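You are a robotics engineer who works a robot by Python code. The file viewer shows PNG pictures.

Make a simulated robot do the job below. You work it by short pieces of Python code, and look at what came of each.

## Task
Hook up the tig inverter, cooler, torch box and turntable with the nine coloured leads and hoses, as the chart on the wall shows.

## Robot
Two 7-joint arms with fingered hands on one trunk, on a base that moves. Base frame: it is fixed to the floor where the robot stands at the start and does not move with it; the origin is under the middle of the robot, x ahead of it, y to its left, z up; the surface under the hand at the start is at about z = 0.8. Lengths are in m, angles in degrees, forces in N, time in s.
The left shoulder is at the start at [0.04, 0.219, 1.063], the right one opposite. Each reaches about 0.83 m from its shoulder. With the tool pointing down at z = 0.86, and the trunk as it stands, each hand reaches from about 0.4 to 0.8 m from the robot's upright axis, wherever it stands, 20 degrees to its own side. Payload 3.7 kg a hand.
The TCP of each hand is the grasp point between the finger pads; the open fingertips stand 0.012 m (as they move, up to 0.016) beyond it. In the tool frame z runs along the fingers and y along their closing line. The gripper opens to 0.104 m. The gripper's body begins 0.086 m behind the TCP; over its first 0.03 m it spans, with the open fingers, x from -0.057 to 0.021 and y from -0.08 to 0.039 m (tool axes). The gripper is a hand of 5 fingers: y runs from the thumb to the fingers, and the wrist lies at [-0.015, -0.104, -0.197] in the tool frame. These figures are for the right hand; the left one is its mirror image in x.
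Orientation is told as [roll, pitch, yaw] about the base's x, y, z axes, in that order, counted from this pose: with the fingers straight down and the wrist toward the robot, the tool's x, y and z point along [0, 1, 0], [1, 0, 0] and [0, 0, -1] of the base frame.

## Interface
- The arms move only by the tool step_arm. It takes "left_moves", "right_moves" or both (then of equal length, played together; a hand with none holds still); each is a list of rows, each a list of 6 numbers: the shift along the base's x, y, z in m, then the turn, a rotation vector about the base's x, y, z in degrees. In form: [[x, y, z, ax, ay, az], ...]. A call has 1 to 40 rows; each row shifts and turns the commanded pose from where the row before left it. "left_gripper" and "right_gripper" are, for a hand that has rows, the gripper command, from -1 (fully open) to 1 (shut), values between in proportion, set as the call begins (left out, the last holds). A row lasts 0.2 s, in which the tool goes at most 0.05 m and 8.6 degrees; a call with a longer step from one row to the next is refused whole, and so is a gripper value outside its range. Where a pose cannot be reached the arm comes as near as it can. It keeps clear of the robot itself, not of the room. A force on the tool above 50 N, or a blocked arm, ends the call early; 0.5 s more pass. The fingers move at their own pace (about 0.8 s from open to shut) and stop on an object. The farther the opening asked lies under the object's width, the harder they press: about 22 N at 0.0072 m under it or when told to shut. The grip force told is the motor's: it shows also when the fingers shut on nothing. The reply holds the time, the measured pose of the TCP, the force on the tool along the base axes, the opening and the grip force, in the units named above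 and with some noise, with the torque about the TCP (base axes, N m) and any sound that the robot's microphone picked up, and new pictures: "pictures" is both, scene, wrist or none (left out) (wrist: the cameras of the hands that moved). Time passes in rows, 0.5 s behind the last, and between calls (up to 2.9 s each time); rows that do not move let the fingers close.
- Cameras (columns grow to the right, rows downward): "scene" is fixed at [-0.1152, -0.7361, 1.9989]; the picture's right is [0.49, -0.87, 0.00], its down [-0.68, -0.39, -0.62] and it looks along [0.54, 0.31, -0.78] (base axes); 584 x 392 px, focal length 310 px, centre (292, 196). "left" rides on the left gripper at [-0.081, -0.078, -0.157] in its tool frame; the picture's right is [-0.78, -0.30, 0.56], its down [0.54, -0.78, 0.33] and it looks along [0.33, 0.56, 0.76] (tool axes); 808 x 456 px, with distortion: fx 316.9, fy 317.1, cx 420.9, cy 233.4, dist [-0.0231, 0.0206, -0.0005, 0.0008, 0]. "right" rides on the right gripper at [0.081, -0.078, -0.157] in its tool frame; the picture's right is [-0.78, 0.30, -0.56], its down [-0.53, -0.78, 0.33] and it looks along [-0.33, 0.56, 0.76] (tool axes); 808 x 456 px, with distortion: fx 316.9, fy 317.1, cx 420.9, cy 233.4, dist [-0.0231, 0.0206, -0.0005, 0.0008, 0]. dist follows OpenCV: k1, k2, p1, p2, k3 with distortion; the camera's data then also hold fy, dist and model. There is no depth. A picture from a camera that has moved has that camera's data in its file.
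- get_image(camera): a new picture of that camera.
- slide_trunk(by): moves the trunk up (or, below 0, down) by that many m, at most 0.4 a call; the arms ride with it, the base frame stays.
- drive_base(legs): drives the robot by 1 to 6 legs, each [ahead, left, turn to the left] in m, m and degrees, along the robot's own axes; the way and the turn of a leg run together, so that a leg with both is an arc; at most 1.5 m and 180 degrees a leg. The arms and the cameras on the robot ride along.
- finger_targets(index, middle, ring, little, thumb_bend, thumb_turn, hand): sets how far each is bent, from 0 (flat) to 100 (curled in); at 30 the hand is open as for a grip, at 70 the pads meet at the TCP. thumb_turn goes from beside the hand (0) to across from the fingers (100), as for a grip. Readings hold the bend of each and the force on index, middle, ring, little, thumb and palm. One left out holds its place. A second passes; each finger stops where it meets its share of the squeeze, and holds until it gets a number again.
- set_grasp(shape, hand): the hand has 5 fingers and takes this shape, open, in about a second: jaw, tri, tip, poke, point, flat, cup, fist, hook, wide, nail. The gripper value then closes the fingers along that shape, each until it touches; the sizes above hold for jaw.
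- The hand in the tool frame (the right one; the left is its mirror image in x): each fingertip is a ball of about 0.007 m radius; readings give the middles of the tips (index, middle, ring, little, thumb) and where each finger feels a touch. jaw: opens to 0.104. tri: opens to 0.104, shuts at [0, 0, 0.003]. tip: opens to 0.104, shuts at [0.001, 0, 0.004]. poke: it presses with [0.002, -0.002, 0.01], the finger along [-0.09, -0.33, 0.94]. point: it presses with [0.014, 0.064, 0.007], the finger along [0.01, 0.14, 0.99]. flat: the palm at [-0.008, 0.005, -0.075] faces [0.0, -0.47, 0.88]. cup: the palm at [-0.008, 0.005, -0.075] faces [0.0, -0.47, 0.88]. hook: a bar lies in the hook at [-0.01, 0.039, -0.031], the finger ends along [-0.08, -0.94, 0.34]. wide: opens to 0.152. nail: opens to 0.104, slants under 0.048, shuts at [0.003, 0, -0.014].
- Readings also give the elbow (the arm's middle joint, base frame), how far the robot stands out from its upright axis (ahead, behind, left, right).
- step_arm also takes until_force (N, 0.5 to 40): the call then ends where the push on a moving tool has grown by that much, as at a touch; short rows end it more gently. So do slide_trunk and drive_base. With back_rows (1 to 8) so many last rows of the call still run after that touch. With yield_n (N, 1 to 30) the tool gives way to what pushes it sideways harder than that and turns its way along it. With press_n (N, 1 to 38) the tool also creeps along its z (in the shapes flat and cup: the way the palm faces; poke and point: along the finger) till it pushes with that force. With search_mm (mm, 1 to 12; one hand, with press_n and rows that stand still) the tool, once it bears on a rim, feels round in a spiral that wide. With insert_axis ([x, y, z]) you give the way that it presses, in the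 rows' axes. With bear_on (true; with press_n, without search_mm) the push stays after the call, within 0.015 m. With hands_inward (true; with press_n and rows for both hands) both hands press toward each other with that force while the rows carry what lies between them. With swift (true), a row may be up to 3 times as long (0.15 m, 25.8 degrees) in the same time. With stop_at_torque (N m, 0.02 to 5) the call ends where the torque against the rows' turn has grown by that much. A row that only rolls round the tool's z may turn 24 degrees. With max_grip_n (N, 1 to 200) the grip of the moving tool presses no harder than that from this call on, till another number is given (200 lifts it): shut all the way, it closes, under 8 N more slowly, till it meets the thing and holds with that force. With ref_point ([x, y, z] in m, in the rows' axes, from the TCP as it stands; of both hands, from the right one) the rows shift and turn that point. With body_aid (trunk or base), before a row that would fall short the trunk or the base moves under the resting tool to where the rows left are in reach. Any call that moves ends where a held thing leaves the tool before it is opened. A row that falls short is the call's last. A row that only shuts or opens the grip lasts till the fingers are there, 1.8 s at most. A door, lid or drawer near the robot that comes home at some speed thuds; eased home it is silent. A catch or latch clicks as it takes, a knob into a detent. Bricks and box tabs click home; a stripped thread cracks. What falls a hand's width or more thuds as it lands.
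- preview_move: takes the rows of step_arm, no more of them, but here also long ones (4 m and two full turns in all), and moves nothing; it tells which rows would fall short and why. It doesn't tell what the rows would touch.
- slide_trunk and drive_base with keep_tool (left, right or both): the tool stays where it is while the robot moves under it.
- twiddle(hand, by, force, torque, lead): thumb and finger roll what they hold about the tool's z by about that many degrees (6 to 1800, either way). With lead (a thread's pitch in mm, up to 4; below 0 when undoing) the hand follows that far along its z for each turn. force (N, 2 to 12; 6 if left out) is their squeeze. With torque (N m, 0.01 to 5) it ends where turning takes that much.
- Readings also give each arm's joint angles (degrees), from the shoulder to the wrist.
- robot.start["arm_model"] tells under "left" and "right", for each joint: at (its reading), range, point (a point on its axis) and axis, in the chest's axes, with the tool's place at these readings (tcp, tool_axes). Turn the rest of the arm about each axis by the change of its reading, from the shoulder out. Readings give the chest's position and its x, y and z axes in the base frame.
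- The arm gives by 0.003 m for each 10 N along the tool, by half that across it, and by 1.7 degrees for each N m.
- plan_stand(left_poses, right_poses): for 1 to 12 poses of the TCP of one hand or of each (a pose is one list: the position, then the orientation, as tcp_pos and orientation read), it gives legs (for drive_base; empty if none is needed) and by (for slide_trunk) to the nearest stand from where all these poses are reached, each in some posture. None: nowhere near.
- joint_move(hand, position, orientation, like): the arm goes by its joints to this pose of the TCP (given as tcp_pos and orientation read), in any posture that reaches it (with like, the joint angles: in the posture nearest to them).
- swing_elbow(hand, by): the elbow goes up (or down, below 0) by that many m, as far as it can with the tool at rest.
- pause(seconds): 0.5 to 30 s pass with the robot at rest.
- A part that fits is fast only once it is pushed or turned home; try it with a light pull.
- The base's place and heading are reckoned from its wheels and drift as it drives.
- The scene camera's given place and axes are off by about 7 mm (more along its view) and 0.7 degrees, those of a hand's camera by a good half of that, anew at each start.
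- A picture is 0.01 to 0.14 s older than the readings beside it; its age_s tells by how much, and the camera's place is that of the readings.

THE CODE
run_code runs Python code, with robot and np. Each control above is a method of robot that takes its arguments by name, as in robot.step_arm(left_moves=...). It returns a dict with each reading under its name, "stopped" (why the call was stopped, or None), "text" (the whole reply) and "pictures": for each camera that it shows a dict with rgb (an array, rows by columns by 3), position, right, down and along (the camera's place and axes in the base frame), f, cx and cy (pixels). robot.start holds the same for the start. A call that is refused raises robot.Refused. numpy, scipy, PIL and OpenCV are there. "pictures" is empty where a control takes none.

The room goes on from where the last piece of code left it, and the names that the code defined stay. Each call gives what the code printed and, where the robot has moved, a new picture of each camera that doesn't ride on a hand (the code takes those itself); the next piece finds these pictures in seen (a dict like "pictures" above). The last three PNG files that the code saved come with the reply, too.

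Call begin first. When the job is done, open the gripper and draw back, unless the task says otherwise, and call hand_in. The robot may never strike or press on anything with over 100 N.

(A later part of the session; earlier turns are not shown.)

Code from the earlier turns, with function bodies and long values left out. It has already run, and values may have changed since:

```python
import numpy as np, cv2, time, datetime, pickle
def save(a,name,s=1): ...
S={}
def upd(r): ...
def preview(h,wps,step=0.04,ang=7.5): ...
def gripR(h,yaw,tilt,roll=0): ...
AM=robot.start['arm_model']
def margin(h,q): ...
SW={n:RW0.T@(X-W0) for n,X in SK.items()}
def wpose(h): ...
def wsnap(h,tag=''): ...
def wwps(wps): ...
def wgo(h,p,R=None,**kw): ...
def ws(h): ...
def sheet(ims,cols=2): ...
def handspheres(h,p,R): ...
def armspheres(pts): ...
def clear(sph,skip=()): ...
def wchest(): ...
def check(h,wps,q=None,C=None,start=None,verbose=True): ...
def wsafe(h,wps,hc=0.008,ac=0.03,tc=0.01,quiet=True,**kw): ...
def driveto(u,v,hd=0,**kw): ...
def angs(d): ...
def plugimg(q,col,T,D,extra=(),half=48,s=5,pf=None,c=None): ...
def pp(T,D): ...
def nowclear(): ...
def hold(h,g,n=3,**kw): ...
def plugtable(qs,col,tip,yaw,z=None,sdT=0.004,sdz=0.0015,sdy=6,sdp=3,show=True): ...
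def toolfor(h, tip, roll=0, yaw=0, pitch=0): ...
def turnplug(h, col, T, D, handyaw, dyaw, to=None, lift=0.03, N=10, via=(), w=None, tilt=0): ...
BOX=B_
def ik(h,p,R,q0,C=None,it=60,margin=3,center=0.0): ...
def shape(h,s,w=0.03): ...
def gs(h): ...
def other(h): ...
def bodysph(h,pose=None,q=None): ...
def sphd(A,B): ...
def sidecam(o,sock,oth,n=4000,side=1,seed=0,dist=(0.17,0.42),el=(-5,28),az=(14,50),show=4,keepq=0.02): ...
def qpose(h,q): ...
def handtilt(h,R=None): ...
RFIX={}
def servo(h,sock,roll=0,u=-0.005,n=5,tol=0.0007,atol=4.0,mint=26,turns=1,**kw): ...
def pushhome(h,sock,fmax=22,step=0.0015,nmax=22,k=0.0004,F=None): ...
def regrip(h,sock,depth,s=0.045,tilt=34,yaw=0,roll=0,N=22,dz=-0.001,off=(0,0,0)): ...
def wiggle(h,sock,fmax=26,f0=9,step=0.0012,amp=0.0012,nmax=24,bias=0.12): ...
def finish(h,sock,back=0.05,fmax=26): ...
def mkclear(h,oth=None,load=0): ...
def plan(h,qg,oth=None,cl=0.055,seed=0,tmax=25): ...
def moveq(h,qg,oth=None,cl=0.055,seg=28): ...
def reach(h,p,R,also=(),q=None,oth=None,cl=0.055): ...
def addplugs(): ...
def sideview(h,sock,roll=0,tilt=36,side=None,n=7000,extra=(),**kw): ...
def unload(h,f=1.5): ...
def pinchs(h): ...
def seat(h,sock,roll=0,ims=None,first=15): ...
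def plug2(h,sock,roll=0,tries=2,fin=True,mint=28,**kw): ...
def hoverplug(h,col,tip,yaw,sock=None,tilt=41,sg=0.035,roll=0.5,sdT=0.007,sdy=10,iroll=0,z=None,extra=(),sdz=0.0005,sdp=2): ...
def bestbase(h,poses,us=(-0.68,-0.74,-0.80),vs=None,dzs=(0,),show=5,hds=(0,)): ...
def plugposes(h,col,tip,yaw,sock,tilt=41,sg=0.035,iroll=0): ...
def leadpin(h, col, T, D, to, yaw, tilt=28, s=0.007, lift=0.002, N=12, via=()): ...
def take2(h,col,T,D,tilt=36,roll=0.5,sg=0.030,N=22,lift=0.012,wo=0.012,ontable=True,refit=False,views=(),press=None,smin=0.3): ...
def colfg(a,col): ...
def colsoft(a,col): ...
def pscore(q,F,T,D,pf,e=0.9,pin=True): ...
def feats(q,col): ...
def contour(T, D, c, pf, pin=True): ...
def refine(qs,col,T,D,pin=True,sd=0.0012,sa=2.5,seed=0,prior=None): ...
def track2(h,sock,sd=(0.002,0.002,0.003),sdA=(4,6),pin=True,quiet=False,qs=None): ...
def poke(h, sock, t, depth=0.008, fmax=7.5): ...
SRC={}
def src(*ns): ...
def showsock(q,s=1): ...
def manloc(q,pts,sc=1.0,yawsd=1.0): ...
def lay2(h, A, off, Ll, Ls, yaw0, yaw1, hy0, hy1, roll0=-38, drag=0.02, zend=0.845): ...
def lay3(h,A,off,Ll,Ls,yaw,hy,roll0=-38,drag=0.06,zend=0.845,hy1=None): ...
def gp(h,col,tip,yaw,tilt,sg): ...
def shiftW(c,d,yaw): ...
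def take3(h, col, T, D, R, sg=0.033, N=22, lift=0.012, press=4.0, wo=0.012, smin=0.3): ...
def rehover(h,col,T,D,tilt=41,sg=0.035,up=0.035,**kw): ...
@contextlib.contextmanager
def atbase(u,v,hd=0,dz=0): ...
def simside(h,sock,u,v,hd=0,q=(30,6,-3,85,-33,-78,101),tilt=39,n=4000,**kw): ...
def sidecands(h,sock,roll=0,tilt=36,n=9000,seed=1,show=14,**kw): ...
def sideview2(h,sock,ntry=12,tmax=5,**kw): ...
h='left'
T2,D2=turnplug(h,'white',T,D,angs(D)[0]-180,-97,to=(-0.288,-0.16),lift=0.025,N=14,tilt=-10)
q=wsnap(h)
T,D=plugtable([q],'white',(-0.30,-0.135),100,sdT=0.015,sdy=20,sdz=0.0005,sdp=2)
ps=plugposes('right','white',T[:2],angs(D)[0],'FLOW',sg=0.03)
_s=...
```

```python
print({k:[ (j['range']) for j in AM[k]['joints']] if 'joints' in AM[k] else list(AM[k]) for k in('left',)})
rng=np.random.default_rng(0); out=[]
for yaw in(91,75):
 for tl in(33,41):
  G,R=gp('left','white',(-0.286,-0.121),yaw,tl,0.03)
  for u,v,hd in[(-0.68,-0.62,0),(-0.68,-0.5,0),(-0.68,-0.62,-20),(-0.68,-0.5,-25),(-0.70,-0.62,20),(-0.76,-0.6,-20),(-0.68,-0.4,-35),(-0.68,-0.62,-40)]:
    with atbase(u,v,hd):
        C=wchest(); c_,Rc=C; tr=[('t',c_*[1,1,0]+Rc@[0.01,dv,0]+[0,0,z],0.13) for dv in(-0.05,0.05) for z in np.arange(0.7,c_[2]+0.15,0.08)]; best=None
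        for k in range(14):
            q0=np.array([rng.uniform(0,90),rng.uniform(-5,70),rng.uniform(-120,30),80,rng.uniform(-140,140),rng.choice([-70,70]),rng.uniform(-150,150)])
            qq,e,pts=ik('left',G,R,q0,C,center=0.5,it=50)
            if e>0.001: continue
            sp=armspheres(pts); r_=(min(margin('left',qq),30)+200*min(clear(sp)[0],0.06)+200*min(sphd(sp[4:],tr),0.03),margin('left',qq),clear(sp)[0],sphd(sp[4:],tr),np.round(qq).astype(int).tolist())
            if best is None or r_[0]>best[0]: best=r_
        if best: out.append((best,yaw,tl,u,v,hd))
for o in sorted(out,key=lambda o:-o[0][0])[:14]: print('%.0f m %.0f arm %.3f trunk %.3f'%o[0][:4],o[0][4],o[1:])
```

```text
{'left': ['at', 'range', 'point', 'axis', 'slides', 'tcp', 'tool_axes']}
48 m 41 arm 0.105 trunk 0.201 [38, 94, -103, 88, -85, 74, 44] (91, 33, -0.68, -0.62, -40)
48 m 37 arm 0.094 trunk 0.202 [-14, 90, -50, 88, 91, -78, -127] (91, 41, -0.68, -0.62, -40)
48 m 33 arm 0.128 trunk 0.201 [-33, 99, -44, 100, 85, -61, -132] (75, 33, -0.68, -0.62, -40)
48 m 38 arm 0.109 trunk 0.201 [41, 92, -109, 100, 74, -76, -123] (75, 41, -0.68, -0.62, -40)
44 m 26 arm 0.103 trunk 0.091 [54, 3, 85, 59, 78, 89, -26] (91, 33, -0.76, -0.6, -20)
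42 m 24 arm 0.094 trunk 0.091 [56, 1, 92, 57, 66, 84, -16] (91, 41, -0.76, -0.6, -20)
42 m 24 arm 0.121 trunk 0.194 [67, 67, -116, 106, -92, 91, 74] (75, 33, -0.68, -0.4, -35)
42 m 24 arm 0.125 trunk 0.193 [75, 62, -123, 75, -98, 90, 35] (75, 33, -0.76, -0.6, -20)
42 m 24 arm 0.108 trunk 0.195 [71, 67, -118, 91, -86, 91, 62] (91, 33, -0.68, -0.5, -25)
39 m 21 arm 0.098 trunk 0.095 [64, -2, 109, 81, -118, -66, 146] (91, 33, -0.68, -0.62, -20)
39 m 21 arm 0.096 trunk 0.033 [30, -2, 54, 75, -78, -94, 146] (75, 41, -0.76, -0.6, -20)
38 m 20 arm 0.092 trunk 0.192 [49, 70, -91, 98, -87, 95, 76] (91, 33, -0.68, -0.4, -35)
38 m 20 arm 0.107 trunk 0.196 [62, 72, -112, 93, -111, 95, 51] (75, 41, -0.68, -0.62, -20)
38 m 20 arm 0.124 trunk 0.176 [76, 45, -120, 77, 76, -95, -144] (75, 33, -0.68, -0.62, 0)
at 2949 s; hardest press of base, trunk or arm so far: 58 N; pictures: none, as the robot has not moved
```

```python
print(AM['left']['range'])
def posechain(h,col,tip,yaw,sock,tl=38,sg=0.03):
    G,R=gp(h,col,tip,yaw,tl,sg); E=SW[sock]+[-0.06,0,0.003]; ps=[(G+[0,0,0.06],R),(G,R)]
    for f in(0.25,0.5,0.75,1): ps.append((G+(E-G)*[f,f,min(1,1.6*f)],gripR(h,yaw*(1-f),tl,0)))
    return ps+[(SW[sock]+[-0.02,0,0.003],gripR(h,0,30,0))]
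def chainsearch(h,ps,bases,n=14,seed=0,show=10):
    rng=np.random.default_rng(seed); out=[]
    for u,v,hd in bases:
      with atbase(u,v,hd):
        C=wchest(); c_,Rc=C; tr=[('t',c_*[1,1,0]+Rc@[0.01,dv,0]+[0,0,z],0.13) for dv in(-0.05,0.05) for z in np.arange(0.7,c_[2]+0.15,0.08)]; seen=[]
        for k in range(n):
            qq=np.array([rng.uniform(0,90),rng.uniform(-5,70),rng.uniform(-125,30),80,rng.uniform(-140,140),rng.choice([-70,70]),rng.uniform(-150,150)]); m=99; ca=dt=9; qs=[]
            for i,(p,R) in enumerate(ps):
                qq,e,pts=ik(h,p,R,qq,C,center=0.5 if i==0 else 0,it=50,margin=1)
                if e>0.002 or (i==0 and any(np.abs(qq-s).max()<10 for s in seen)): m=-1; break
                if i==0: seen.append(qq)
                sp=armspheres(pts); m=min(m,margin(h,qq),qq[3]-15,88-qq[1]); ca=min(ca,clear(sp)[0]); dt=min(dt,sphd(sp[4:],tr)); qs.append(qq)
            if m>0: out.append((min(m,28)+250*min(ca,0.08)+200*min(dt,0.03),m,ca,dt,(u,v,hd),qs))
    out.sort(key=lambda o:-o[0])
    for o in out[:show]: print('%.0f m %.0f arm %.3f trunk %.3f'%o[:4],o[4],np.round(o[5][1]).astype(int).tolist(),np.round(o[5][-1]).astype(int).tolist())
    return out
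ps=posechain('left','white',(-0.286,-0.121),91,'FLOW')
out=chainsearch('left',ps,[(u,v,hd) for u in(-0.68,-0.74) for v in(-0.62,-0.54,-0.46) for hd in(0,-15,-30)],n=12)
```

```text
[[-66.0, 170.0], [-23.0, 147.0], [-147.0, 147.0], [2.0, 144.0], [-164.0, 164.0], [-115.0, 115.0], [-172.0, 172.0]]
49 m 23 arm 0.095 trunk 0.082 (-0.74, -0.62, -30) [47, 8, 92, 70, 81, 83, -31] [57, 19, 79, 71, 125, 52, -133]
45 m 19 arm 0.096 trunk 0.070 (-0.74, -0.62, -30) [38, 9, 80, 70, -87, -93, 149] [43, 23, 64, 71, -42, -62, 59]
40 m 14 arm 0.097 trunk 0.050 (-0.74, -0.54, -30) [45, -3, 85, 77, 84, 91, -27] [53, 8, 71, 80, 122, 57, -124]
39 m 13 arm 0.093 trunk 0.059 (-0.68, -0.62, -30) [43, 1, 94, 85, 85, 80, -39] [47, 14, 76, 88, 137, 61, -138]
38 m 12 arm 0.098 trunk 0.056 (-0.74, -0.62, -15) [43, 2, 62, 58, -85, -99, 158] [52, 13, 48, 57, -49, -60, 70]
38 m 12 arm 0.097 trunk 0.063 (-0.74, -0.62, -15) [52, -1, 82, 57, 76, 88, -21] [68, 6, 79, 57, 105, 43, -121]
37 m 12 arm 0.096 trunk 0.028 (-0.68, -0.62, -15) [38, -7, 69, 76, 92, 93, -31] [46, 6, 54, 78, 135, 64, -122]
36 m 10 arm 0.101 trunk 0.184 (-0.68, -0.54, -15) [72, 54, -117, 81, -90, 97, 59] [100, 61, -130, 85, -132, 70, -23]
36 m 11 arm 0.097 trunk 0.025 (-0.68, -0.62, -15) [33, -4, 60, 76, -80, -100, 149] [39, 12, 43, 78, -37, -70, 65]
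36 m 10 arm 0.096 trunk 0.029 (-0.68, -0.62, -15) [41, -7, 72, 76, -91, -91, 149] [49, 4, 58, 78, -48, -61, 55]
at 2949 s; hardest press of base, trunk or arm so far: 58 N; pictures: none, as the robot has not moved
```

```python
src('nullto','wprev')
p,R=wpose('left'); wsafe('left',[(p+[-0.02,-0.02,0.04],R)],step=0.02)
moveq('left',[28,22,-5,100,-20,-70,95])
for qr in([5,0,-25,125,0,-20,20],[10,-5,-10,130,0,0,0],[-5,-3,-20,135,0,0,0]):
    with atbase(-0.75,-0.60,-20):
        t_,Rt_=qpose('right',np.array(qr,float)); pts=ik('right',t_,Rt_,qr,wchest())[2]; print(qr,t_.round(2),clear(armspheres(pts)),clear(handspheres('right',t_,Rt_)))
```

```text
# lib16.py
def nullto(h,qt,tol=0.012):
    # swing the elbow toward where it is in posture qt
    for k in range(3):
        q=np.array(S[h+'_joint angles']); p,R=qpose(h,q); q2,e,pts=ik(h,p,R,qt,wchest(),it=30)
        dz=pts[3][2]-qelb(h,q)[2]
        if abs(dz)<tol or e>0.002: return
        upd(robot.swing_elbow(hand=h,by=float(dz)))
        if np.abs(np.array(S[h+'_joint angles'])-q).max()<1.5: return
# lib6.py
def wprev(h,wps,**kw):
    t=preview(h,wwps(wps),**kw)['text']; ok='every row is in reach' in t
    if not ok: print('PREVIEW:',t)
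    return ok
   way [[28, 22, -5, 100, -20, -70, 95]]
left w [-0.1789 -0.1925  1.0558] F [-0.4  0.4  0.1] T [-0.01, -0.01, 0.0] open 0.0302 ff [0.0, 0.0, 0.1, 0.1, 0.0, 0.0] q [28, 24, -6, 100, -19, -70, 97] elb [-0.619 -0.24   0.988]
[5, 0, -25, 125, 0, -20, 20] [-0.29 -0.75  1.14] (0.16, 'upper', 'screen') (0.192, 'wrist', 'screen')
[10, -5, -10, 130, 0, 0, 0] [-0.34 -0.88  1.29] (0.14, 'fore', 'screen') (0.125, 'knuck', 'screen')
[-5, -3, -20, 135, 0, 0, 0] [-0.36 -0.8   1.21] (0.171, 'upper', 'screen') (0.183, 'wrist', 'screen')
at 2960 s; hardest press of base, trunk or arm so far: 58 N; pictures: scene
```

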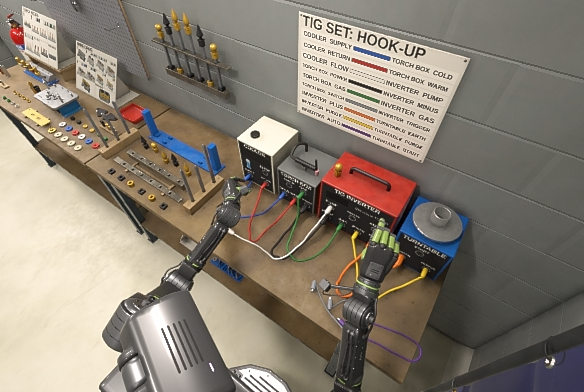

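```python
moveq('right',[6,2,-22,125,0,-20,20]); h='left'
wsafe(h,[(np.array([-0.27,-0.17,0.97]),gripR(h,-5,38,0))],step=0.025,quiet=False); ws(h)
r=driveto(-0.75,-0.60,-22,keep_tool='left'); print(r['stopped']); ws(h); print(nowclear())
G,R=gp(h,'white',(-0.286,-0.121),91,36,0.03)
W=[(np.array([-0.275,-0.16,0.95]),gripR(h,30,36,0)),(np.array([-0.28,-0.15,0.92]),gripR(h,60,36,0)),(G+[0,0,0.06],R),(G,R)]
c=check(h,W); print(preview(h,wwps(W))['text'][:1500])
```

```text
way [[6, 2, -22, 125, 0, -20, 20]]
right w [-0.3103 -0.6011  1.1391] F [ 0.  -0.5  0.4] T [-0.01, -0.03, 0.02] open 0.0308 ff [0.0, 0.0, 0.0, 0.1, 0.0, 0.0] q [9, 7, -26, 125, -14, -21, 38] elb [-0.705 -0.833  0.927]
check left hand (0.174, 'knuck', 'table') arm (0.216, 'fore', 'table') tip (0.16, 'tcp', 'table') ikerr 0.000 margin 26 q2max 23 [18, 24, 1, 108, -11, -89, 94]
left w [-0.267  -0.1704  0.97  ] F [ 0.  -0.1  0.4] T [-0.01, 0.0, 0.03] open 0.0302 ff [0.0, 0.0, 0.1, 0.0, 0.0, 0.1] q [18, 24, 1, 108, -11, -88, 93] elb [-0.664 -0.239  0.966]
base [ -0.75   -0.604 -22.147]
None
left w [-0.2642 -0.1736  0.9705] F [ 0.4 -0.1  0.2] T [-0.01, -0.03, 0.01] open 0.0302 ff [0.0, 0.0, 0.0, 0.0, 0.1, 0.0] q [-20, 24, 45, 131, 2, -88, 92] elb [-0.66  -0.253  0.959]
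{'left': ((0.218, 'fore', 'table'), (0.174, 'knuck', 'table')), 'right': ((0.116, 'upper', 'screen'), (0.159, 'wrist', 'screen'))}
check left hand (0.017, 'curl', 'table') arm (0.101, 'fore', 'p_TGAS') tip (0.001, 'tcp', 'table') ikerr 0.000 margin 1 q2max 23 [34, 9, 55, 63, -69, -108, 156]
every row is in reach
left fingertips at the last pose, as now bent (base frame): [[0.373, -0.078, 0.808], [0.399, -0.116, 0.845], [0.403, -0.133, 0.841], [0.405, -0.146, 0.84], [0.417, -0.079, 0.809]]
at 2968 s; hardest press of base, trunk or arm so far: 58 N; pictures: scene
```

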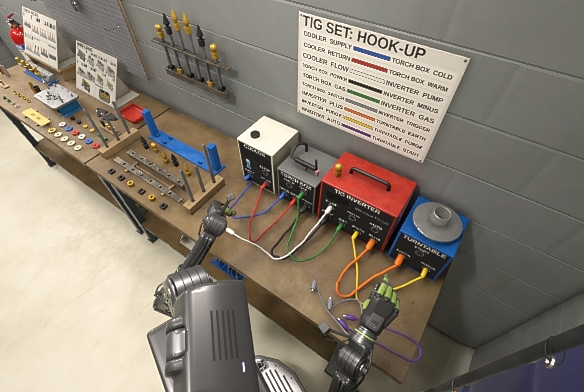

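```python
wsafe(h,W[:1],step=0.02,ang=5); ws(h); wsafe(h,W[1:2],step=0.02,ang=5); ws(h); print(nowclear())
wsafe(h,[(G+[0,0,0.045]-R[:,1]*[1,1,0]*0.012,R)],step=0.012,ang=4); ws(h); print(nowclear()); q=wsnap(h)
T,D=plugtable([q],'white',(-0.286,-0.121),91,sdT=0.01,sdy=10,sdz=0.0005,sdp=2)
save(sheet([showsock(q),plugimg(q,'white',T,D,half=56,s=4)],2),'a.png')
```

```text
left w [-0.2752 -0.1597  0.9499] F [-0.1  0.4  0.5] T [-0.01, 0.01, -0.01] open 0.0302 ff [0.1, 0.0, 0.0, 0.0, 0.1, 0.0] q [-1, 18, 33, 120, -33, -109, 106] elb [-0.578 -0.319  0.937]
left w [-0.2791 -0.1496  0.9198] F [ 0.4 -1.1 -0.7] T [-0.05, 0.02, 0.0] open 0.0302 ff [0.1, 0.1, 0.0, 0.1, 0.0, 0.0] q [16, 12, 35, 100, -56, -114, 120] elb [-0.507 -0.38   0.942]
{'left': ((0.113, 'upper', 'table'), (0.126, 'curl', 'table')), 'right': ((0.116, 'upper', 'screen'), (0.159, 'wrist', 'screen'))}
left w [-0.274  -0.1544  0.8565] F [0.7 0.4 0.2] T [-0.02, -0.02, 0.0] open 0.0302 ff [0.1, 0.1, 0.0, 0.0, 0.0, 0.0] q [37, 9, 54, 67, -74, -111, 150] elb [-0.425 -0.428  0.993]
{'left': ((0.102, 'fore', 'p_TGAS'), (0.062, 'curl', 'table')), 'right': ((0.116, 'upper', 'screen'), (0.159, 'wrist', 'screen'))}
white tip [-0.2783 -0.1254  0.8091] yaw 90.5 pitch -0.7 score 0.68
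at 2974 s; hardest press of base, trunk or arm so far: 58 N; pictures: scene, a.png
```

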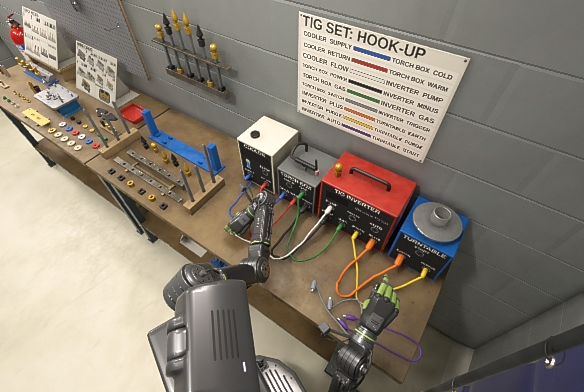

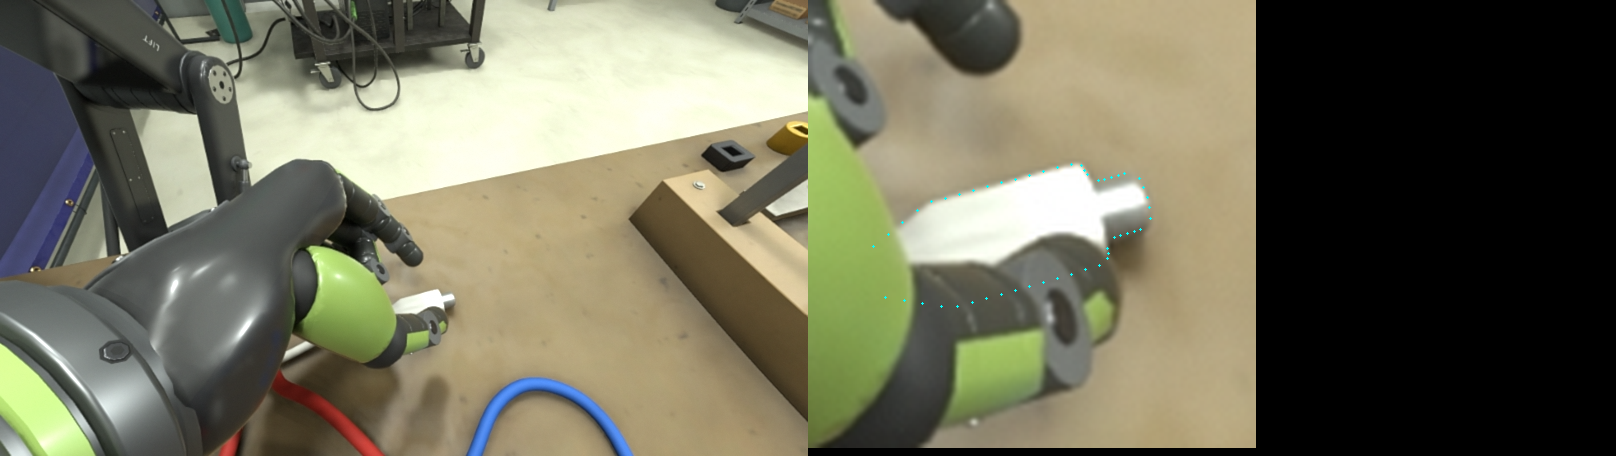

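```python
upd(robot.swing_elbow(hand=h,by=0.04)); ws(h)
T,D,im0=rehover(h,'white',T,D,tilt=40,sg=0.0305,up=0.03); ws(h)
ok,ims=take2(h,'white',T,D,tilt=40,sg=0.0315,N=22,wo=0.011); print(ok); ws(h); save(sheet([im0]+ims,3),'a.png')
```

```text
left w [-0.2739 -0.1541  0.8561] F [-0.4 -0.5 -0.2] T [-0.04, 0.03, 0.02] open 0.0302 ff [0.0, 0.0, 0.0, 0.0, 0.1, 0.1] q [50, 3, 75, 67, -96, -96, 148] elb [-0.392 -0.473  1.033]
white tip [-0.278  -0.1244  0.8087] yaw 90.2 pitch -0.9 score 1.14
left w [-0.2645 -0.1645  0.8413] F [-0.4  0.5 -0.1] T [-0.02, 0.01, 0.01] open 0.0302 ff [0.1, 0.0, 0.1, 0.0, 0.0, 0.1] q [48, 2, 74, 63, -96, -95, 156] elb [-0.397 -0.473  1.029]
   centring -0.0 mm, s off -1.9, fit 1.06
STOPPED: stopped in row 7 (left hand): the force on the tool changed by as much as was asked; the commanded pose now lies on the row's line, as far along as the tool got
touch True tips low [0.8011 0.8359 0.8035]
   pressed 3.4 N [1.4, 0.0, 0.0, 0.0, 2.0, 0.0] [0.8009 0.8019]
  open 0.0123 motor 22.1 ff [21.3, 0.0, 0.0, 0.0, 24.3, 0.1] tips [[-0.3, 10.6, 3.3], [-1.0, -15.0, 2.6]] touch [(0, [-1.0, -2.7, 0.6]), (4, [1.7, 4.5, 0.5])]
   gap 25.6 mm F [-0.08, -0.2, 3.07]
  open 0.0114 motor 9.8 ff [8.9, 0.1, 0.1, 0.1, 8.8, 0.0] tips [[-0.7, 12.2, 4.1], [0.3, -14.8, 2.3]] touch [(0, [0.4, -3.8, 0.1]), (4, [-1.8, 4.2, 0.4])]
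inhand [-0.0209 -0.0005  0.0273] tilt 45.2 skew 1.0 moved mm [ 1.3 -0.7  3.9] score 0.95 gaps [13.4 40.6 14. ] s [30.4 81.3 32.9] | world tip [-0.278  -0.1244  0.8154] yaw 91.4 pitch -5.6
True
left w [-0.2781 -0.1588  0.8225] F [-0.1 -1.1 -0.6] T [0.01, 0.0, -0.01] open 0.0114 ff [9.0, 0.1, 0.0, 0.0, 8.9, 0.0] q [46, 2, 74, 63, -94, -94, 156] elb [-0.408 -0.469  1.016]
at 2988 s; hardest press of base, trunk or arm so far: 58 N; pictures: scene, a.png
```

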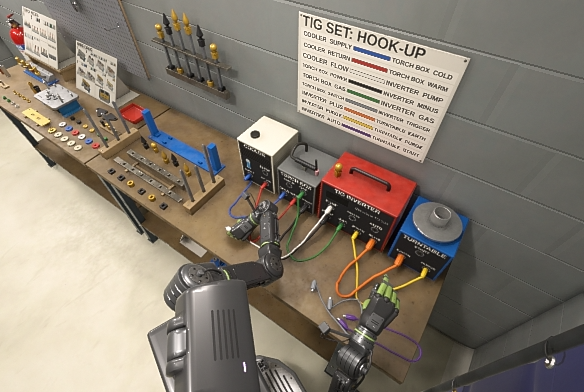

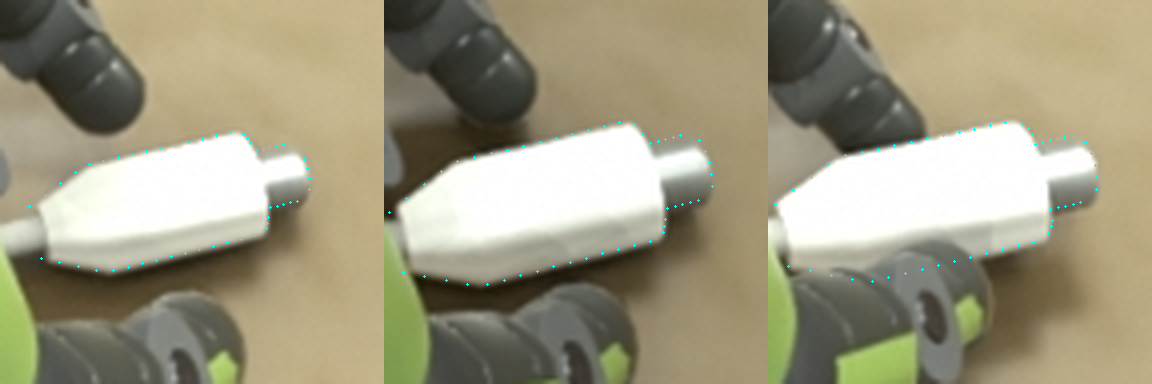

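```python
w=[toolfor(h,(-0.275,-0.13,0.87),yaw=85,pitch=-5),toolfor(h,(-0.23,-0.135,0.915),yaw=55,pitch=-5),toolfor(h,(-0.17,-0.137,0.935),yaw=25,pitch=-5),toolfor(h,(-0.11,-0.1373,0.937),yaw=0,pitch=-5)]
wsafe(h,w,step=0.01,ang=4,quiet=False); gs(h); ws(h)
r=driveto(-0.73,-0.52,0,keep_tool='left'); print(r['stopped']); gs(h); ws(h); print(nowclear())
q=wsnap(h); save(showsock(q),'a.png')
```

```text
check left hand (0.042, 'knuck', 'table') arm (0.098, 'fore', 'p_TGAS') tip (0.03, 'tcp', 'table') ikerr 0.000 margin 10 q2max 2 [33, 2, 65, 103, -27, -64, 49]
  open 0.0114 motor 9.5 ff [9.0, 0.1, 0.0, 0.0, 8.9, 0.0] tips [[-0.7, 12.2, 4.1], [-1.2, -16.0, 2.7]] touch [(0, [-0.4, -4.4, -0.3]), (4, [0.3, 6.0, 0.7])]
left w [-0.1444 -0.1346  0.9433] F [ 0.4  0.  -0.5] T [0.01, 0.01, 0.01] open 0.0114 ff [9.0, 0.1, 0.0, 0.0, 8.9, 0.0] q [9, 20, 43, 102, -15, -75, 80] elb [-0.53  -0.326  0.947]
base [-0.733 -0.517  0.453]
None
  open 0.0114 motor 10.0 ff [8.9, 0.0, 0.0, 0.0, 9.2, 0.1] tips [[-0.7, 12.2, 4.1], [-1.2, -16.0, 2.7]] touch [(0, [-0.3, -3.4, -0.2]), (4, [1.6, 6.7, 0.9])]
left w [-0.1493 -0.13    0.9439] F [ 0.3 -0.6 -0.5] T [0.04, 0.01, 0.0] open 0.0114 ff [8.9, 0.0, 0.0, 0.0, 9.2, 0.1] q [24, 2, 10, 97, -32, -77, 87] elb [-0.545 -0.285  0.953]
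{'left': ((0.145, 'upper', 'table'), (0.145, 'knuck', 'table')), 'right': ((0.183, 'fore', 'table'), (0.232, 'wrist', 'table'))}
at 2999 s; hardest press of base, trunk or arm so far: 58 N; pictures: scene, a.png
```

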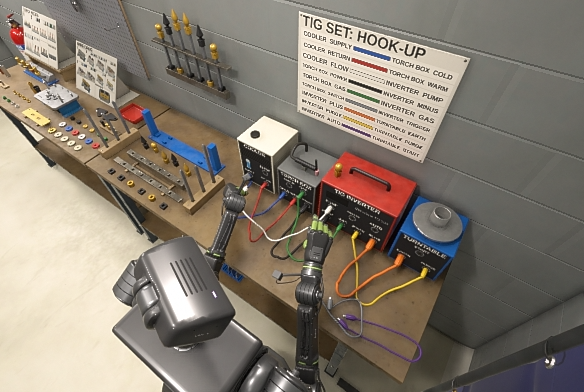

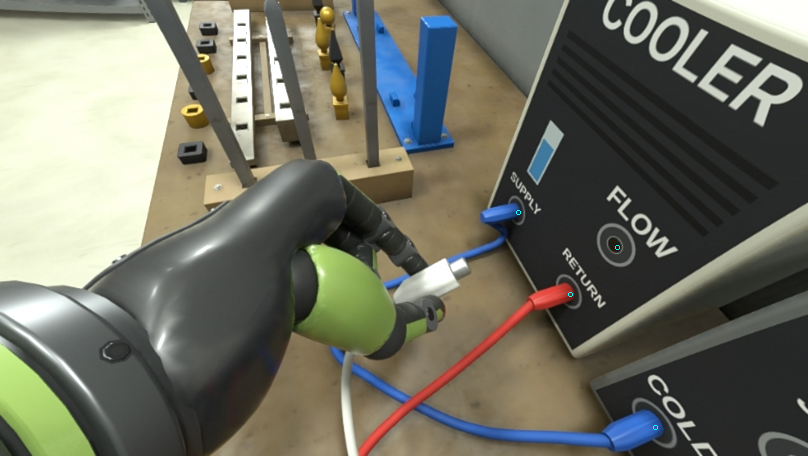

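```python
def cordsph(pts,r=0.012):
    out=[]
    for a,b in zip(pts,pts[1:]):
        a,b=np.array(a,float),np.array(b,float); n=int(np.linalg.norm(b-a)/0.02)+1; out+=[('cord',a+(b-a)*k/n,r) for k in range(n)]
    return out
def sidecands(h,sock,roll=0,tilt=36,n=9000,seed=1,show=14,extra=(),**kw):
    o=other(h); q=S[h+'_joint angles']; oth=bodysph(h)+list(extra)
    for du,tl in((-0.05,tilt+5),(-0.012,tilt),(-0.02,tilt-10)): oth+=bodysph(h,(SW[sock]+[du,0,0.003],gripR(h,0,tl,roll)),q)
    return sidecam(o,sock,oth,n=n,side=1 if o=='left' else -1,show=show,seed=seed,**kw)
def sideview2(h,sock,ntry=12,tmax=5,extra=(),**kw):
    cs=sidecands(h,sock,show=0,extra=extra,**kw); o=other(h); oth=bodysph(h)+list(extra)
    for i,c in enumerate(cs[:ntry]):
        try: plan(o,c[3],oth,tmax=tmax)
        except RuntimeError as e: continue
        print('   side %d: d %.2f el %.0f az %.0f'%(i,c[4],c[5],c[6]),np.round(c[7]),'cl %.3f %.3f'%c[8:],'tcp',c[1].round(2)); moveq(o,c[3],oth); wgo(o,c[1],c[2],step=0.02); RFIX.clear(); return
    raise RuntimeError('no side view')
WC=cordsph([(-0.04,-0.4865,0.935),(-0.12,-0.46,0.90),(-0.19,-0.36,0.84),(-0.20,-0.22,0.86),(-0.12,-0.15,0.91)],0.008)+cordsph([(-0.04,-0.347,0.935),(-0.11,-0.38,0.88),(-0.2,-0.42,0.82)],0.005)
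wsafe(h,[(wpose(h)[0]+[0.05,0,0],wpose(h)[1])],step=0.01)
sideview2(h,'FLOW',tilt=36,az=(16,42),el=(0,32),dist=(0.2,0.42),extra=WC)
t=track2(h,'FLOW',sd=(0.005,0.008,0.010),sdA=(14,16)); t=track2(h,'FLOW',qs=t['qs']); save(sheet([t['qs'][0]['rgb'],t['qs'][1]['rgb']],1),'b.png'); save(t['im'],'a.png')
```

```text
side 0: d 0.38 el 5 az 26 [175. 316.] cl 0.099 0.179 tcp [-0.21 -0.28  0.94]
   way [[51, 13, -51, 99, -33, 16, 1], [65, 15, -64, 81, -49, 25, -8], [64, 16, -75, 73, -65, 30, -11], [58, 3, -79, 65, -82, 33, -16]]
right w [-0.2069 -0.2833  0.942 ] F [0.4 0.1 0.3] T [-0.02, 0.02, 0.01] open 0.0308 ff [0.1, 0.0, 0.0, 0.1, 0.0, 0.0] q [62, 3, -84, 65, -76, 29, -16] elb [-0.406 -0.73   1.085]
  off mm [-72.3   3.6  24.4] yaw 2.8 pitch 40.3 fit 0.71 0.38 moved 22.7 pinch 1.2 rings 1.00 1.00 (3.7 3.1 mm) tilt -0/40
  off mm [-72.4   3.4  24.5] yaw 1.7 pitch 41.0 fit 0.70 0.38 moved 0.3 pinch 4.3 rings 1.00 1.00 (0.0 0.1 mm) tilt -1/40
at 3015 s; hardest press of base, trunk or arm so far: 58 N; pictures: scene, b.png, a.png
```

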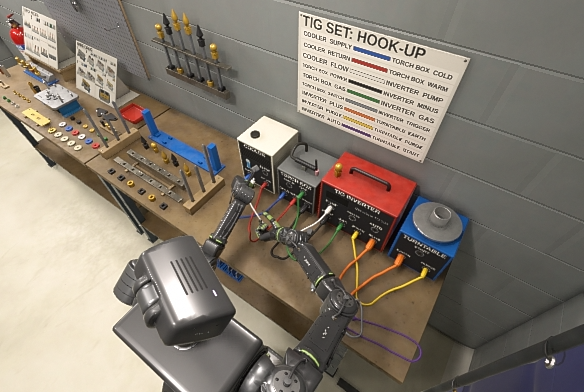

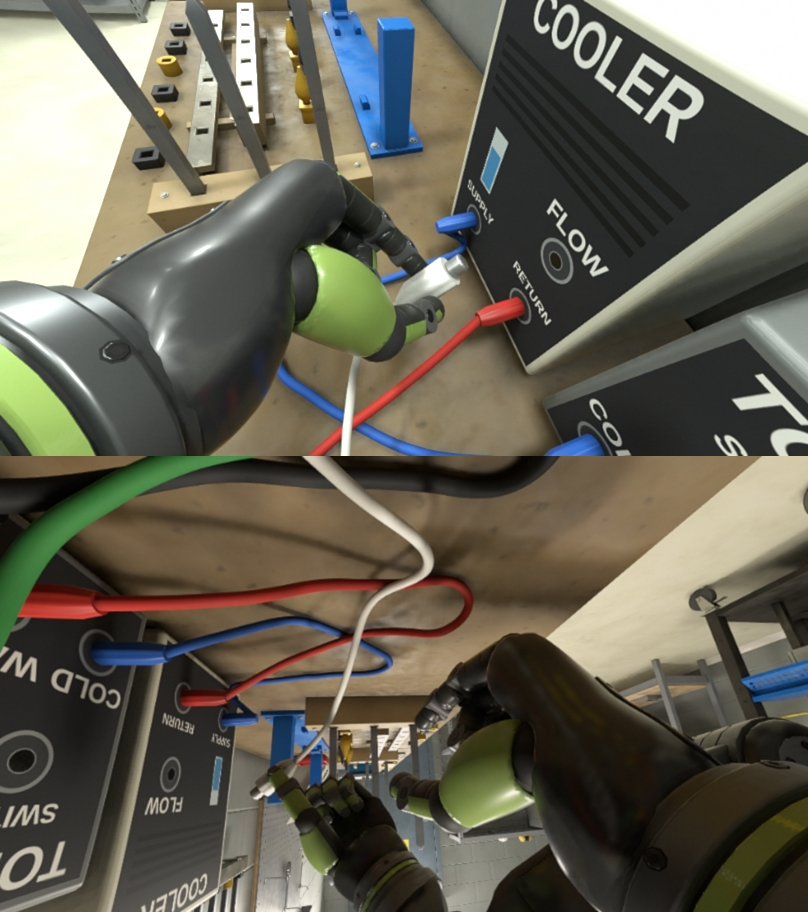

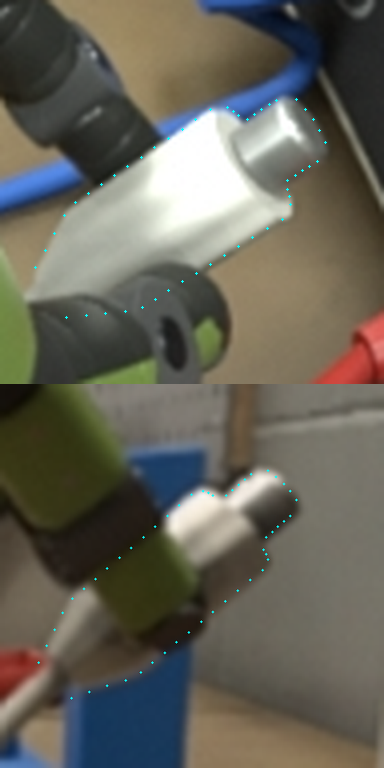

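```python
hold(h,1,4,max_grip_n=30); gs(h)
p,R=wpose(h); ims=[]
for tl in(25,10):
    wsafe(h,[(p+[-0.0,0,0],gripR(h,-2,tl,0))],step=0.01,ang=3); gs(h)
    t=track2(h,'FLOW',sd=(0.003,0.003,0.006),sdA=(8,12)); ims.append(t['im'])
save(sheet(ims,2),'a.png')
```

```text
open 0.0132 motor 9.1 ff [9.5, 0.0, 0.0, 0.1, 9.7, 0.0] tips [[-0.7, 12.2, 4.1], [-0.2, -15.7, 2.1]] touch [(0, [-0.2, -4.3, 0.4]), (4, [0.3, 5.3, 1.4])]
  open 0.0132 motor 10.0 ff [9.5, 0.0, 0.0, 0.0, 9.4, 0.0] tips [[-0.7, 12.2, 4.1], [-0.2, -15.7, 2.1]] touch [(0, [-0.1, -4.8, 0.2]), (4, [0.1, 6.1, 0.7])]
  off mm [-70.    3.3  19.4] yaw 1.9 pitch 29.7 fit 0.60 0.32 moved 3.6 pinch 0.8 rings 1.00 1.00 (3.1 3.0 mm) tilt -5/25
  open 0.0130 motor 9.6 ff [9.3, 0.0, 0.0, 0.0, 9.4, 0.0] tips [[-0.7, 12.2, 4.1], [-0.2, -16.8, 2.1]] touch [(0, [-0.6, -3.9, -0.6]), (4, [0.5, 7.0, 0.9])]
  off mm [-70.4   1.7  17.4] yaw -2.1 pitch 23.4 fit 0.41 0.22 moved 4.5 pinch 0.6 rings 1.00 1.00 (3.1 3.0 mm) tilt -13/10
at 3022 s; hardest press of base, trunk or arm so far: 58 N; pictures: scene, a.png
```

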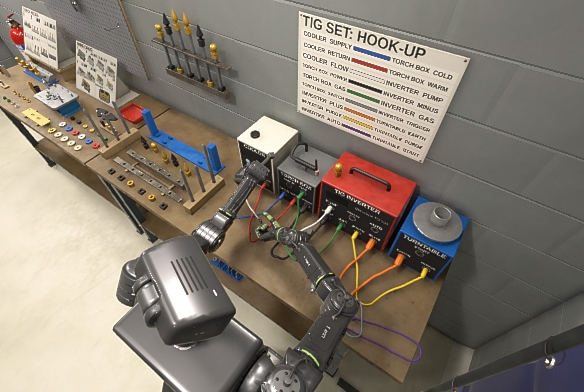

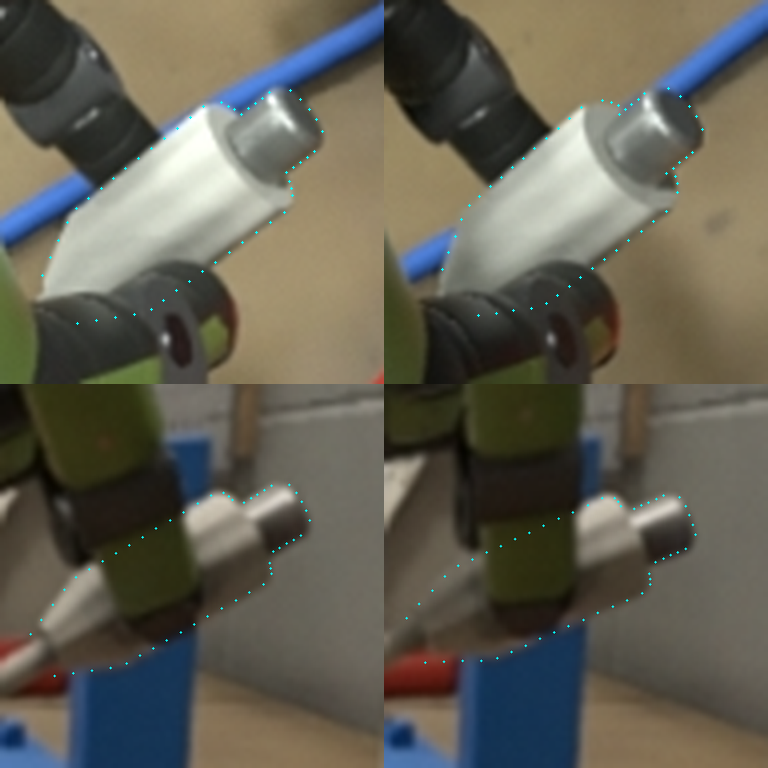

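```python
src('servo','wiggle','pinchs','pulltest','release')
p,R=wpose(h); X=(p+[-0.01,0,-0.035],gripR(h,-2,56,0)); print(sphd(bodysph(h,X),bodysph('right')),clear(handspheres(h,*X)))
```

```text
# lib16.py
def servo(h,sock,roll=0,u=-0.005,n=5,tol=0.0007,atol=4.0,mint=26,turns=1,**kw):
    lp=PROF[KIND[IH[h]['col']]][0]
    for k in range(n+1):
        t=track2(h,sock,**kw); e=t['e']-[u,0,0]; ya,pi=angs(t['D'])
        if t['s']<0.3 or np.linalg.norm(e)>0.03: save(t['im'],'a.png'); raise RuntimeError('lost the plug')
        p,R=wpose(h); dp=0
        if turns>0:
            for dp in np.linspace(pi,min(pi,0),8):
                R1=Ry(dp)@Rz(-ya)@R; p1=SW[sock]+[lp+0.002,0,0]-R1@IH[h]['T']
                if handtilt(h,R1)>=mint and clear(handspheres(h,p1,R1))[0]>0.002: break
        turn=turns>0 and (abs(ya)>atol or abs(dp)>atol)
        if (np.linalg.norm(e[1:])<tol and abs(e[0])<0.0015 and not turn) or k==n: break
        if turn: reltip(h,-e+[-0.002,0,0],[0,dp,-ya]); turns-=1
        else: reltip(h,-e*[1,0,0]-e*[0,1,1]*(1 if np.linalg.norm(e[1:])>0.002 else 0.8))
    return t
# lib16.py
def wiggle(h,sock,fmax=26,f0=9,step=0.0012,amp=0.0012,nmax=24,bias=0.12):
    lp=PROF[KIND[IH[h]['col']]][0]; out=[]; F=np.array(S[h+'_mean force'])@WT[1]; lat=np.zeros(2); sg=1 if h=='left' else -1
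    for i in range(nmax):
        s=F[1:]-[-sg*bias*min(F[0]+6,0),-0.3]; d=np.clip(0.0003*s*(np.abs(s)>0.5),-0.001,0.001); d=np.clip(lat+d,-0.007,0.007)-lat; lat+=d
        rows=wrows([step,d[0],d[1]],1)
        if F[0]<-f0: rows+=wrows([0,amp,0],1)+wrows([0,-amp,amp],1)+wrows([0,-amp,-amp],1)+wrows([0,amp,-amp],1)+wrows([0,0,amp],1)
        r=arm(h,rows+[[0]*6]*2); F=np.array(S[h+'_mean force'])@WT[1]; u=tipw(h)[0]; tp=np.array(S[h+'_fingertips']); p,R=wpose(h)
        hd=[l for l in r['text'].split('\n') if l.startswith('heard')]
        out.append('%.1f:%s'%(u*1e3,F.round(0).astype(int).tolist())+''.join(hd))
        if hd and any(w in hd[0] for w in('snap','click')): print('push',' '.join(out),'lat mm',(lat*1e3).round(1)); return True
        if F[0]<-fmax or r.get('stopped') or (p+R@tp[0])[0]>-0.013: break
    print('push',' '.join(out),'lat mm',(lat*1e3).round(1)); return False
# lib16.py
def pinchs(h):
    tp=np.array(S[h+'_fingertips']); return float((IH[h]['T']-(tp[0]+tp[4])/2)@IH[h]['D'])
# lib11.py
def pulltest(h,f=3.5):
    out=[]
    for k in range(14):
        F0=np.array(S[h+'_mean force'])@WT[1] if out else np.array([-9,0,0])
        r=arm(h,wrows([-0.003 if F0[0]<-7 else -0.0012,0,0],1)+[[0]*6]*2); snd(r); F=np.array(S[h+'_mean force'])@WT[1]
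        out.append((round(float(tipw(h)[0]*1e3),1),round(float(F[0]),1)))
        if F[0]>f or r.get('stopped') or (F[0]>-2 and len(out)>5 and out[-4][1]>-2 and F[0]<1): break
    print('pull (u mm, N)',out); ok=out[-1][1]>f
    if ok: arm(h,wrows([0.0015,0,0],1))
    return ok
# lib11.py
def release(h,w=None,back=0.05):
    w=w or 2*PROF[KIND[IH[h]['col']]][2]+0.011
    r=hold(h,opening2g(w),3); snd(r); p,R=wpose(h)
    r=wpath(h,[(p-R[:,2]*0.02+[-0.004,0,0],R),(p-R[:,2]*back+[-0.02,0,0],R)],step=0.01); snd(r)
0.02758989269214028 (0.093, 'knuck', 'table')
at 3022 s; hardest press of base, trunk or arm so far: 58 N; pictures: none, as the robot has not moved
```

```python
pr,Rr=wpose('right'); wgo('right',pr+[-0.015,-0.03,0],Rr,step=0.01)
wsafe(h,[(p+[-0.005,0,-0.01],gripR(h,-2,33,0)),X],step=0.01,ang=4); gs(h)
t=track2(h,'FLOW',sd=(0.004,0.003,0.008),sdA=(8,16)); ims=[t['im']]
hold(h,1,5,max_grip_n=3.5); gs(h); t=track2(h,'FLOW',sd=(0.004,0.003,0.008),sdA=(8,16)); ims.append(t['im'])
hold(h,1,4,max_grip_n=22); gs(h); t=track2(h,'FLOW',sd=(0.004,0.003,0.008),sdA=(8,16)); ims.append(t['im'])
save(sheet(ims,3),'a.png')
```

```text
open 0.0131 motor 9.6 ff [9.1, 0.0, 0.0, 0.0, 9.0, 0.0] tips [[-0.7, 12.2, 4.1], [-1.3, -15.5, 2.0]] touch [(0, [-0.1, -4.1, -0.1]), (4, [1.1, 5.8, 0.8])]
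  off mm [-94.7   3.9   1.1] yaw 9.5 pitch 70.2 fit 0.79 0.46 moved 1.7 pinch 1.3 rings 1.00 1.00 (3.6 3.5 mm) tilt -15/56
  open 0.0118 motor 2.8 ff [3.0, 0.0, 0.0, 0.0, 3.0, 0.1] tips [[-0.7, 12.2, 4.1], [0.1, -17.0, 2.8]] touch [(0, [-0.3, -5.8, 0.5]), (4, [-0.2, 5.4, -0.2])]
  off mm [-93.8   3.2   0.6] yaw 8.5 pitch 69.4 fit 0.81 0.47 moved 1.3 pinch 1.4 rings 1.00 1.00 (3.6 3.6 mm) tilt -14/56
  open 0.0106 motor 10.3 ff [9.6, 0.0, 0.0, 0.0, 9.6, 0.0] tips [[-0.7, 12.2, 4.1], [-0.2, -16.6, 3.2]] touch [(0, [0.4, -4.4, 0.0]), (4, [0.2, 5.5, -0.2])]
  off mm [-93.8   3.7   0.8] yaw 8.4 pitch 69.3 fit 0.78 0.47 moved 0.6 pinch 1.1 rings 1.00 1.00 (3.5 3.5 mm) tilt -14/56
at 3032 s; hardest press of base, trunk or arm so far: 58 N; pictures: scene, a.png
```

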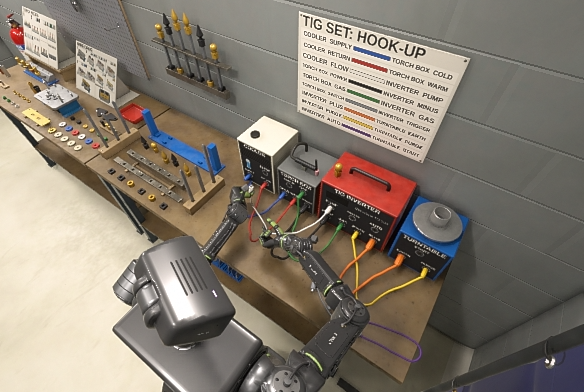

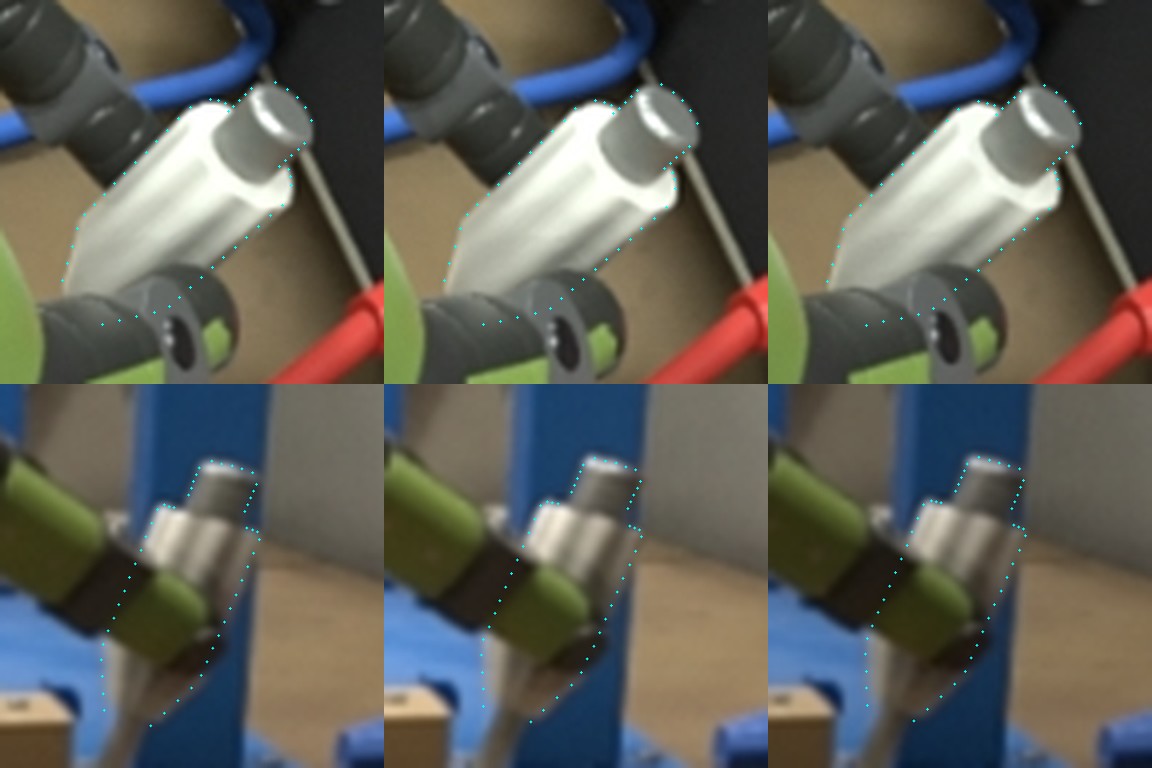

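```python
print(S['right_shape'],S['right_bend'],S['left_bend'],S['left_fingertips'])
shape('right','tip',0.012); print(S['right_bend'])
for b in(55,66,70,74,78,82,86):
    r=upd(robot.finger_targets(hand='right',ring=b)); print(b,S['right_bend'],(np.array(S['right_fingertips'])*1e3).round(0).tolist())
for b in(66,72,78):
    r=upd(robot.finger_targets(hand='right',little=b)); print(b,S['right_bend'],(np.array(S['right_fingertips'])*1e3).round(0).tolist())
print(r['text'][-900:])
```

```text
tip [58.0, 93.0, 95.0, 96.0, 59.0, 100.0] [65.0, 100.0, 100.0, 100.0, 64.0, 100.0] [[-0.0007, 0.0122, 0.0041], [0.0081, -0.0027, -0.058], [0.0245, -0.0038, -0.0655], [0.0367, -0.0057, -0.0698], [-0.0002, -0.0166, 0.0032]]
[67.0, 94.0, 96.0, 97.0, 68.0, 100.0]
55 [65.0, 93.0, 81.0, 96.0, 65.0, 100.0] [[1.0, 12.0, 4.0], [-8.0, -4.0, -47.0], [-28.0, 2.0, -32.0], [-36.0, -8.0, -62.0], [-0.0, -14.0, 4.0]]
66 [65.0, 93.0, 77.0, 96.0, 65.0, 100.0] [[1.0, 12.0, 4.0], [-8.0, -4.0, -47.0], [-26.0, 0.0, -18.0], [-36.0, -8.0, -62.0], [-0.0, -14.0, 4.0]]
70 [65.0, 93.0, 73.0, 96.0, 65.0, 100.0] [[1.0, 12.0, 4.0], [-8.0, -4.0, -47.0], [-26.0, 2.0, -6.0], [-36.0, -8.0, -62.0], [-0.0, -14.0, 4.0]]
74 [65.0, 93.0, 74.0, 96.0, 65.0, 100.0] [[1.0, 12.0, 4.0], [-8.0, -4.0, -47.0], [-26.0, -2.0, -6.0], [-36.0, -8.0, -62.0], [-0.0, -14.0, 4.0]]
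78 [65.0, 93.0, 78.0, 96.0, 65.0, 100.0] [[1.0, 12.0, 4.0], [-8.0, -4.0, -47.0], [-25.0, -8.0, -15.0], [-36.0, -8.0, -62.0], [-0.0, -14.0, 4.0]]
82 [65.0, 93.0, 82.0, 96.0, 65.0, 100.0] [[1.0, 12.0, 4.0], [-8.0, -4.0, -47.0], [-25.0, -14.0, -24.0], [-36.0, -8.0, -62.0], [-0.0, -14.0, 4.0]]
86 [65.0, 93.0, 86.0, 96.0, 65.0, 100.0] [[1.0, 12.0, 4.0], [-8.0, -4.0, -47.0], [-25.0, -17.0, -34.0], [-36.0, -8.0, -62.0], [-0.0, -14.0, 4.0]]
66 [65.0, 93.0, 86.0, 85.0, 65.0, 100.0] [[1.0, 12.0, 4.0], [-8.0, -4.0, -47.0], [-25.0, -17.0, -34.0], [-38.0, -3.0, -44.0], [-0.0, -14.0, 4.0]]
72 [65.0, 93.0, 86.0, 82.0, 65.0, 100.0] [[1.0, 12.0, 4.0], [-8.0, -4.0, -47.0], [-25.0, -16.0, -34.0], [-36.0, -7.0, -35.0], [-0.0, -14.0, 4.0]]
78 [65.0, 93.0, 86.0, 78.0, 65.0, 100.0] [[1.0, 12.0, 4.0], [-8.0, -4.0, -47.0], [-25.0, -16.0, -34.0], [-37.0, -7.0, -24.0], [-0.0, -14.0, 4.0]]
ght_orientation: [-95.9, 62.4, 151.0]
right_ft_force: [-0.5, 0.4, -0.6]
right_mean force: [-0.05, 0.19, -0.19]
right_ft_torque: [-0.01, 0.02, 0.01]
right_opening: 0.0117
right_finger_force: 0.0
right_shape: fingers
right_bend: [65.0, 93.0, 86.0, 78.0, 65.0, 100.0]
right_finger forces: [0.1, 0.0, 0.1, 0.0, 0.1, 0.0]
right_fingertips: [[0.001, 0.0117, 0.0037], [-0.0084, -0.0037, -0.0471], [-0.0248, -0.016, -0.0343], [-0.037, -0.0067, -0.0241], [-0.0003, -0.0145, 0.0035]]
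right_joint angles: [61.3, 10.4, -85.5, 75.1, -80.3, 28.1, -11.3]
right_elbow: [0.2646, -0.7028, 1.0839]
trunk travel left (down, up): [-0.471, 0.001]
robot x, y, heading: [-0.0539, -0.4425, 0.1]
stands out: [0.641, 0.288, 0.43, 0.321]
chest position: [-0.0497, -0.443, 1.2328]
chest axes: [[1.0, 0.0043, -0.0028], [-0.0043, 1.0, -0.001], [0.0028, 0.0011, 1.0]]
hardest press of base, trunk or arm so far: 58 N
stops so far: 1
at 3045 s; hardest press of base, trunk or arm so far: 58 N; pictures: scene
```

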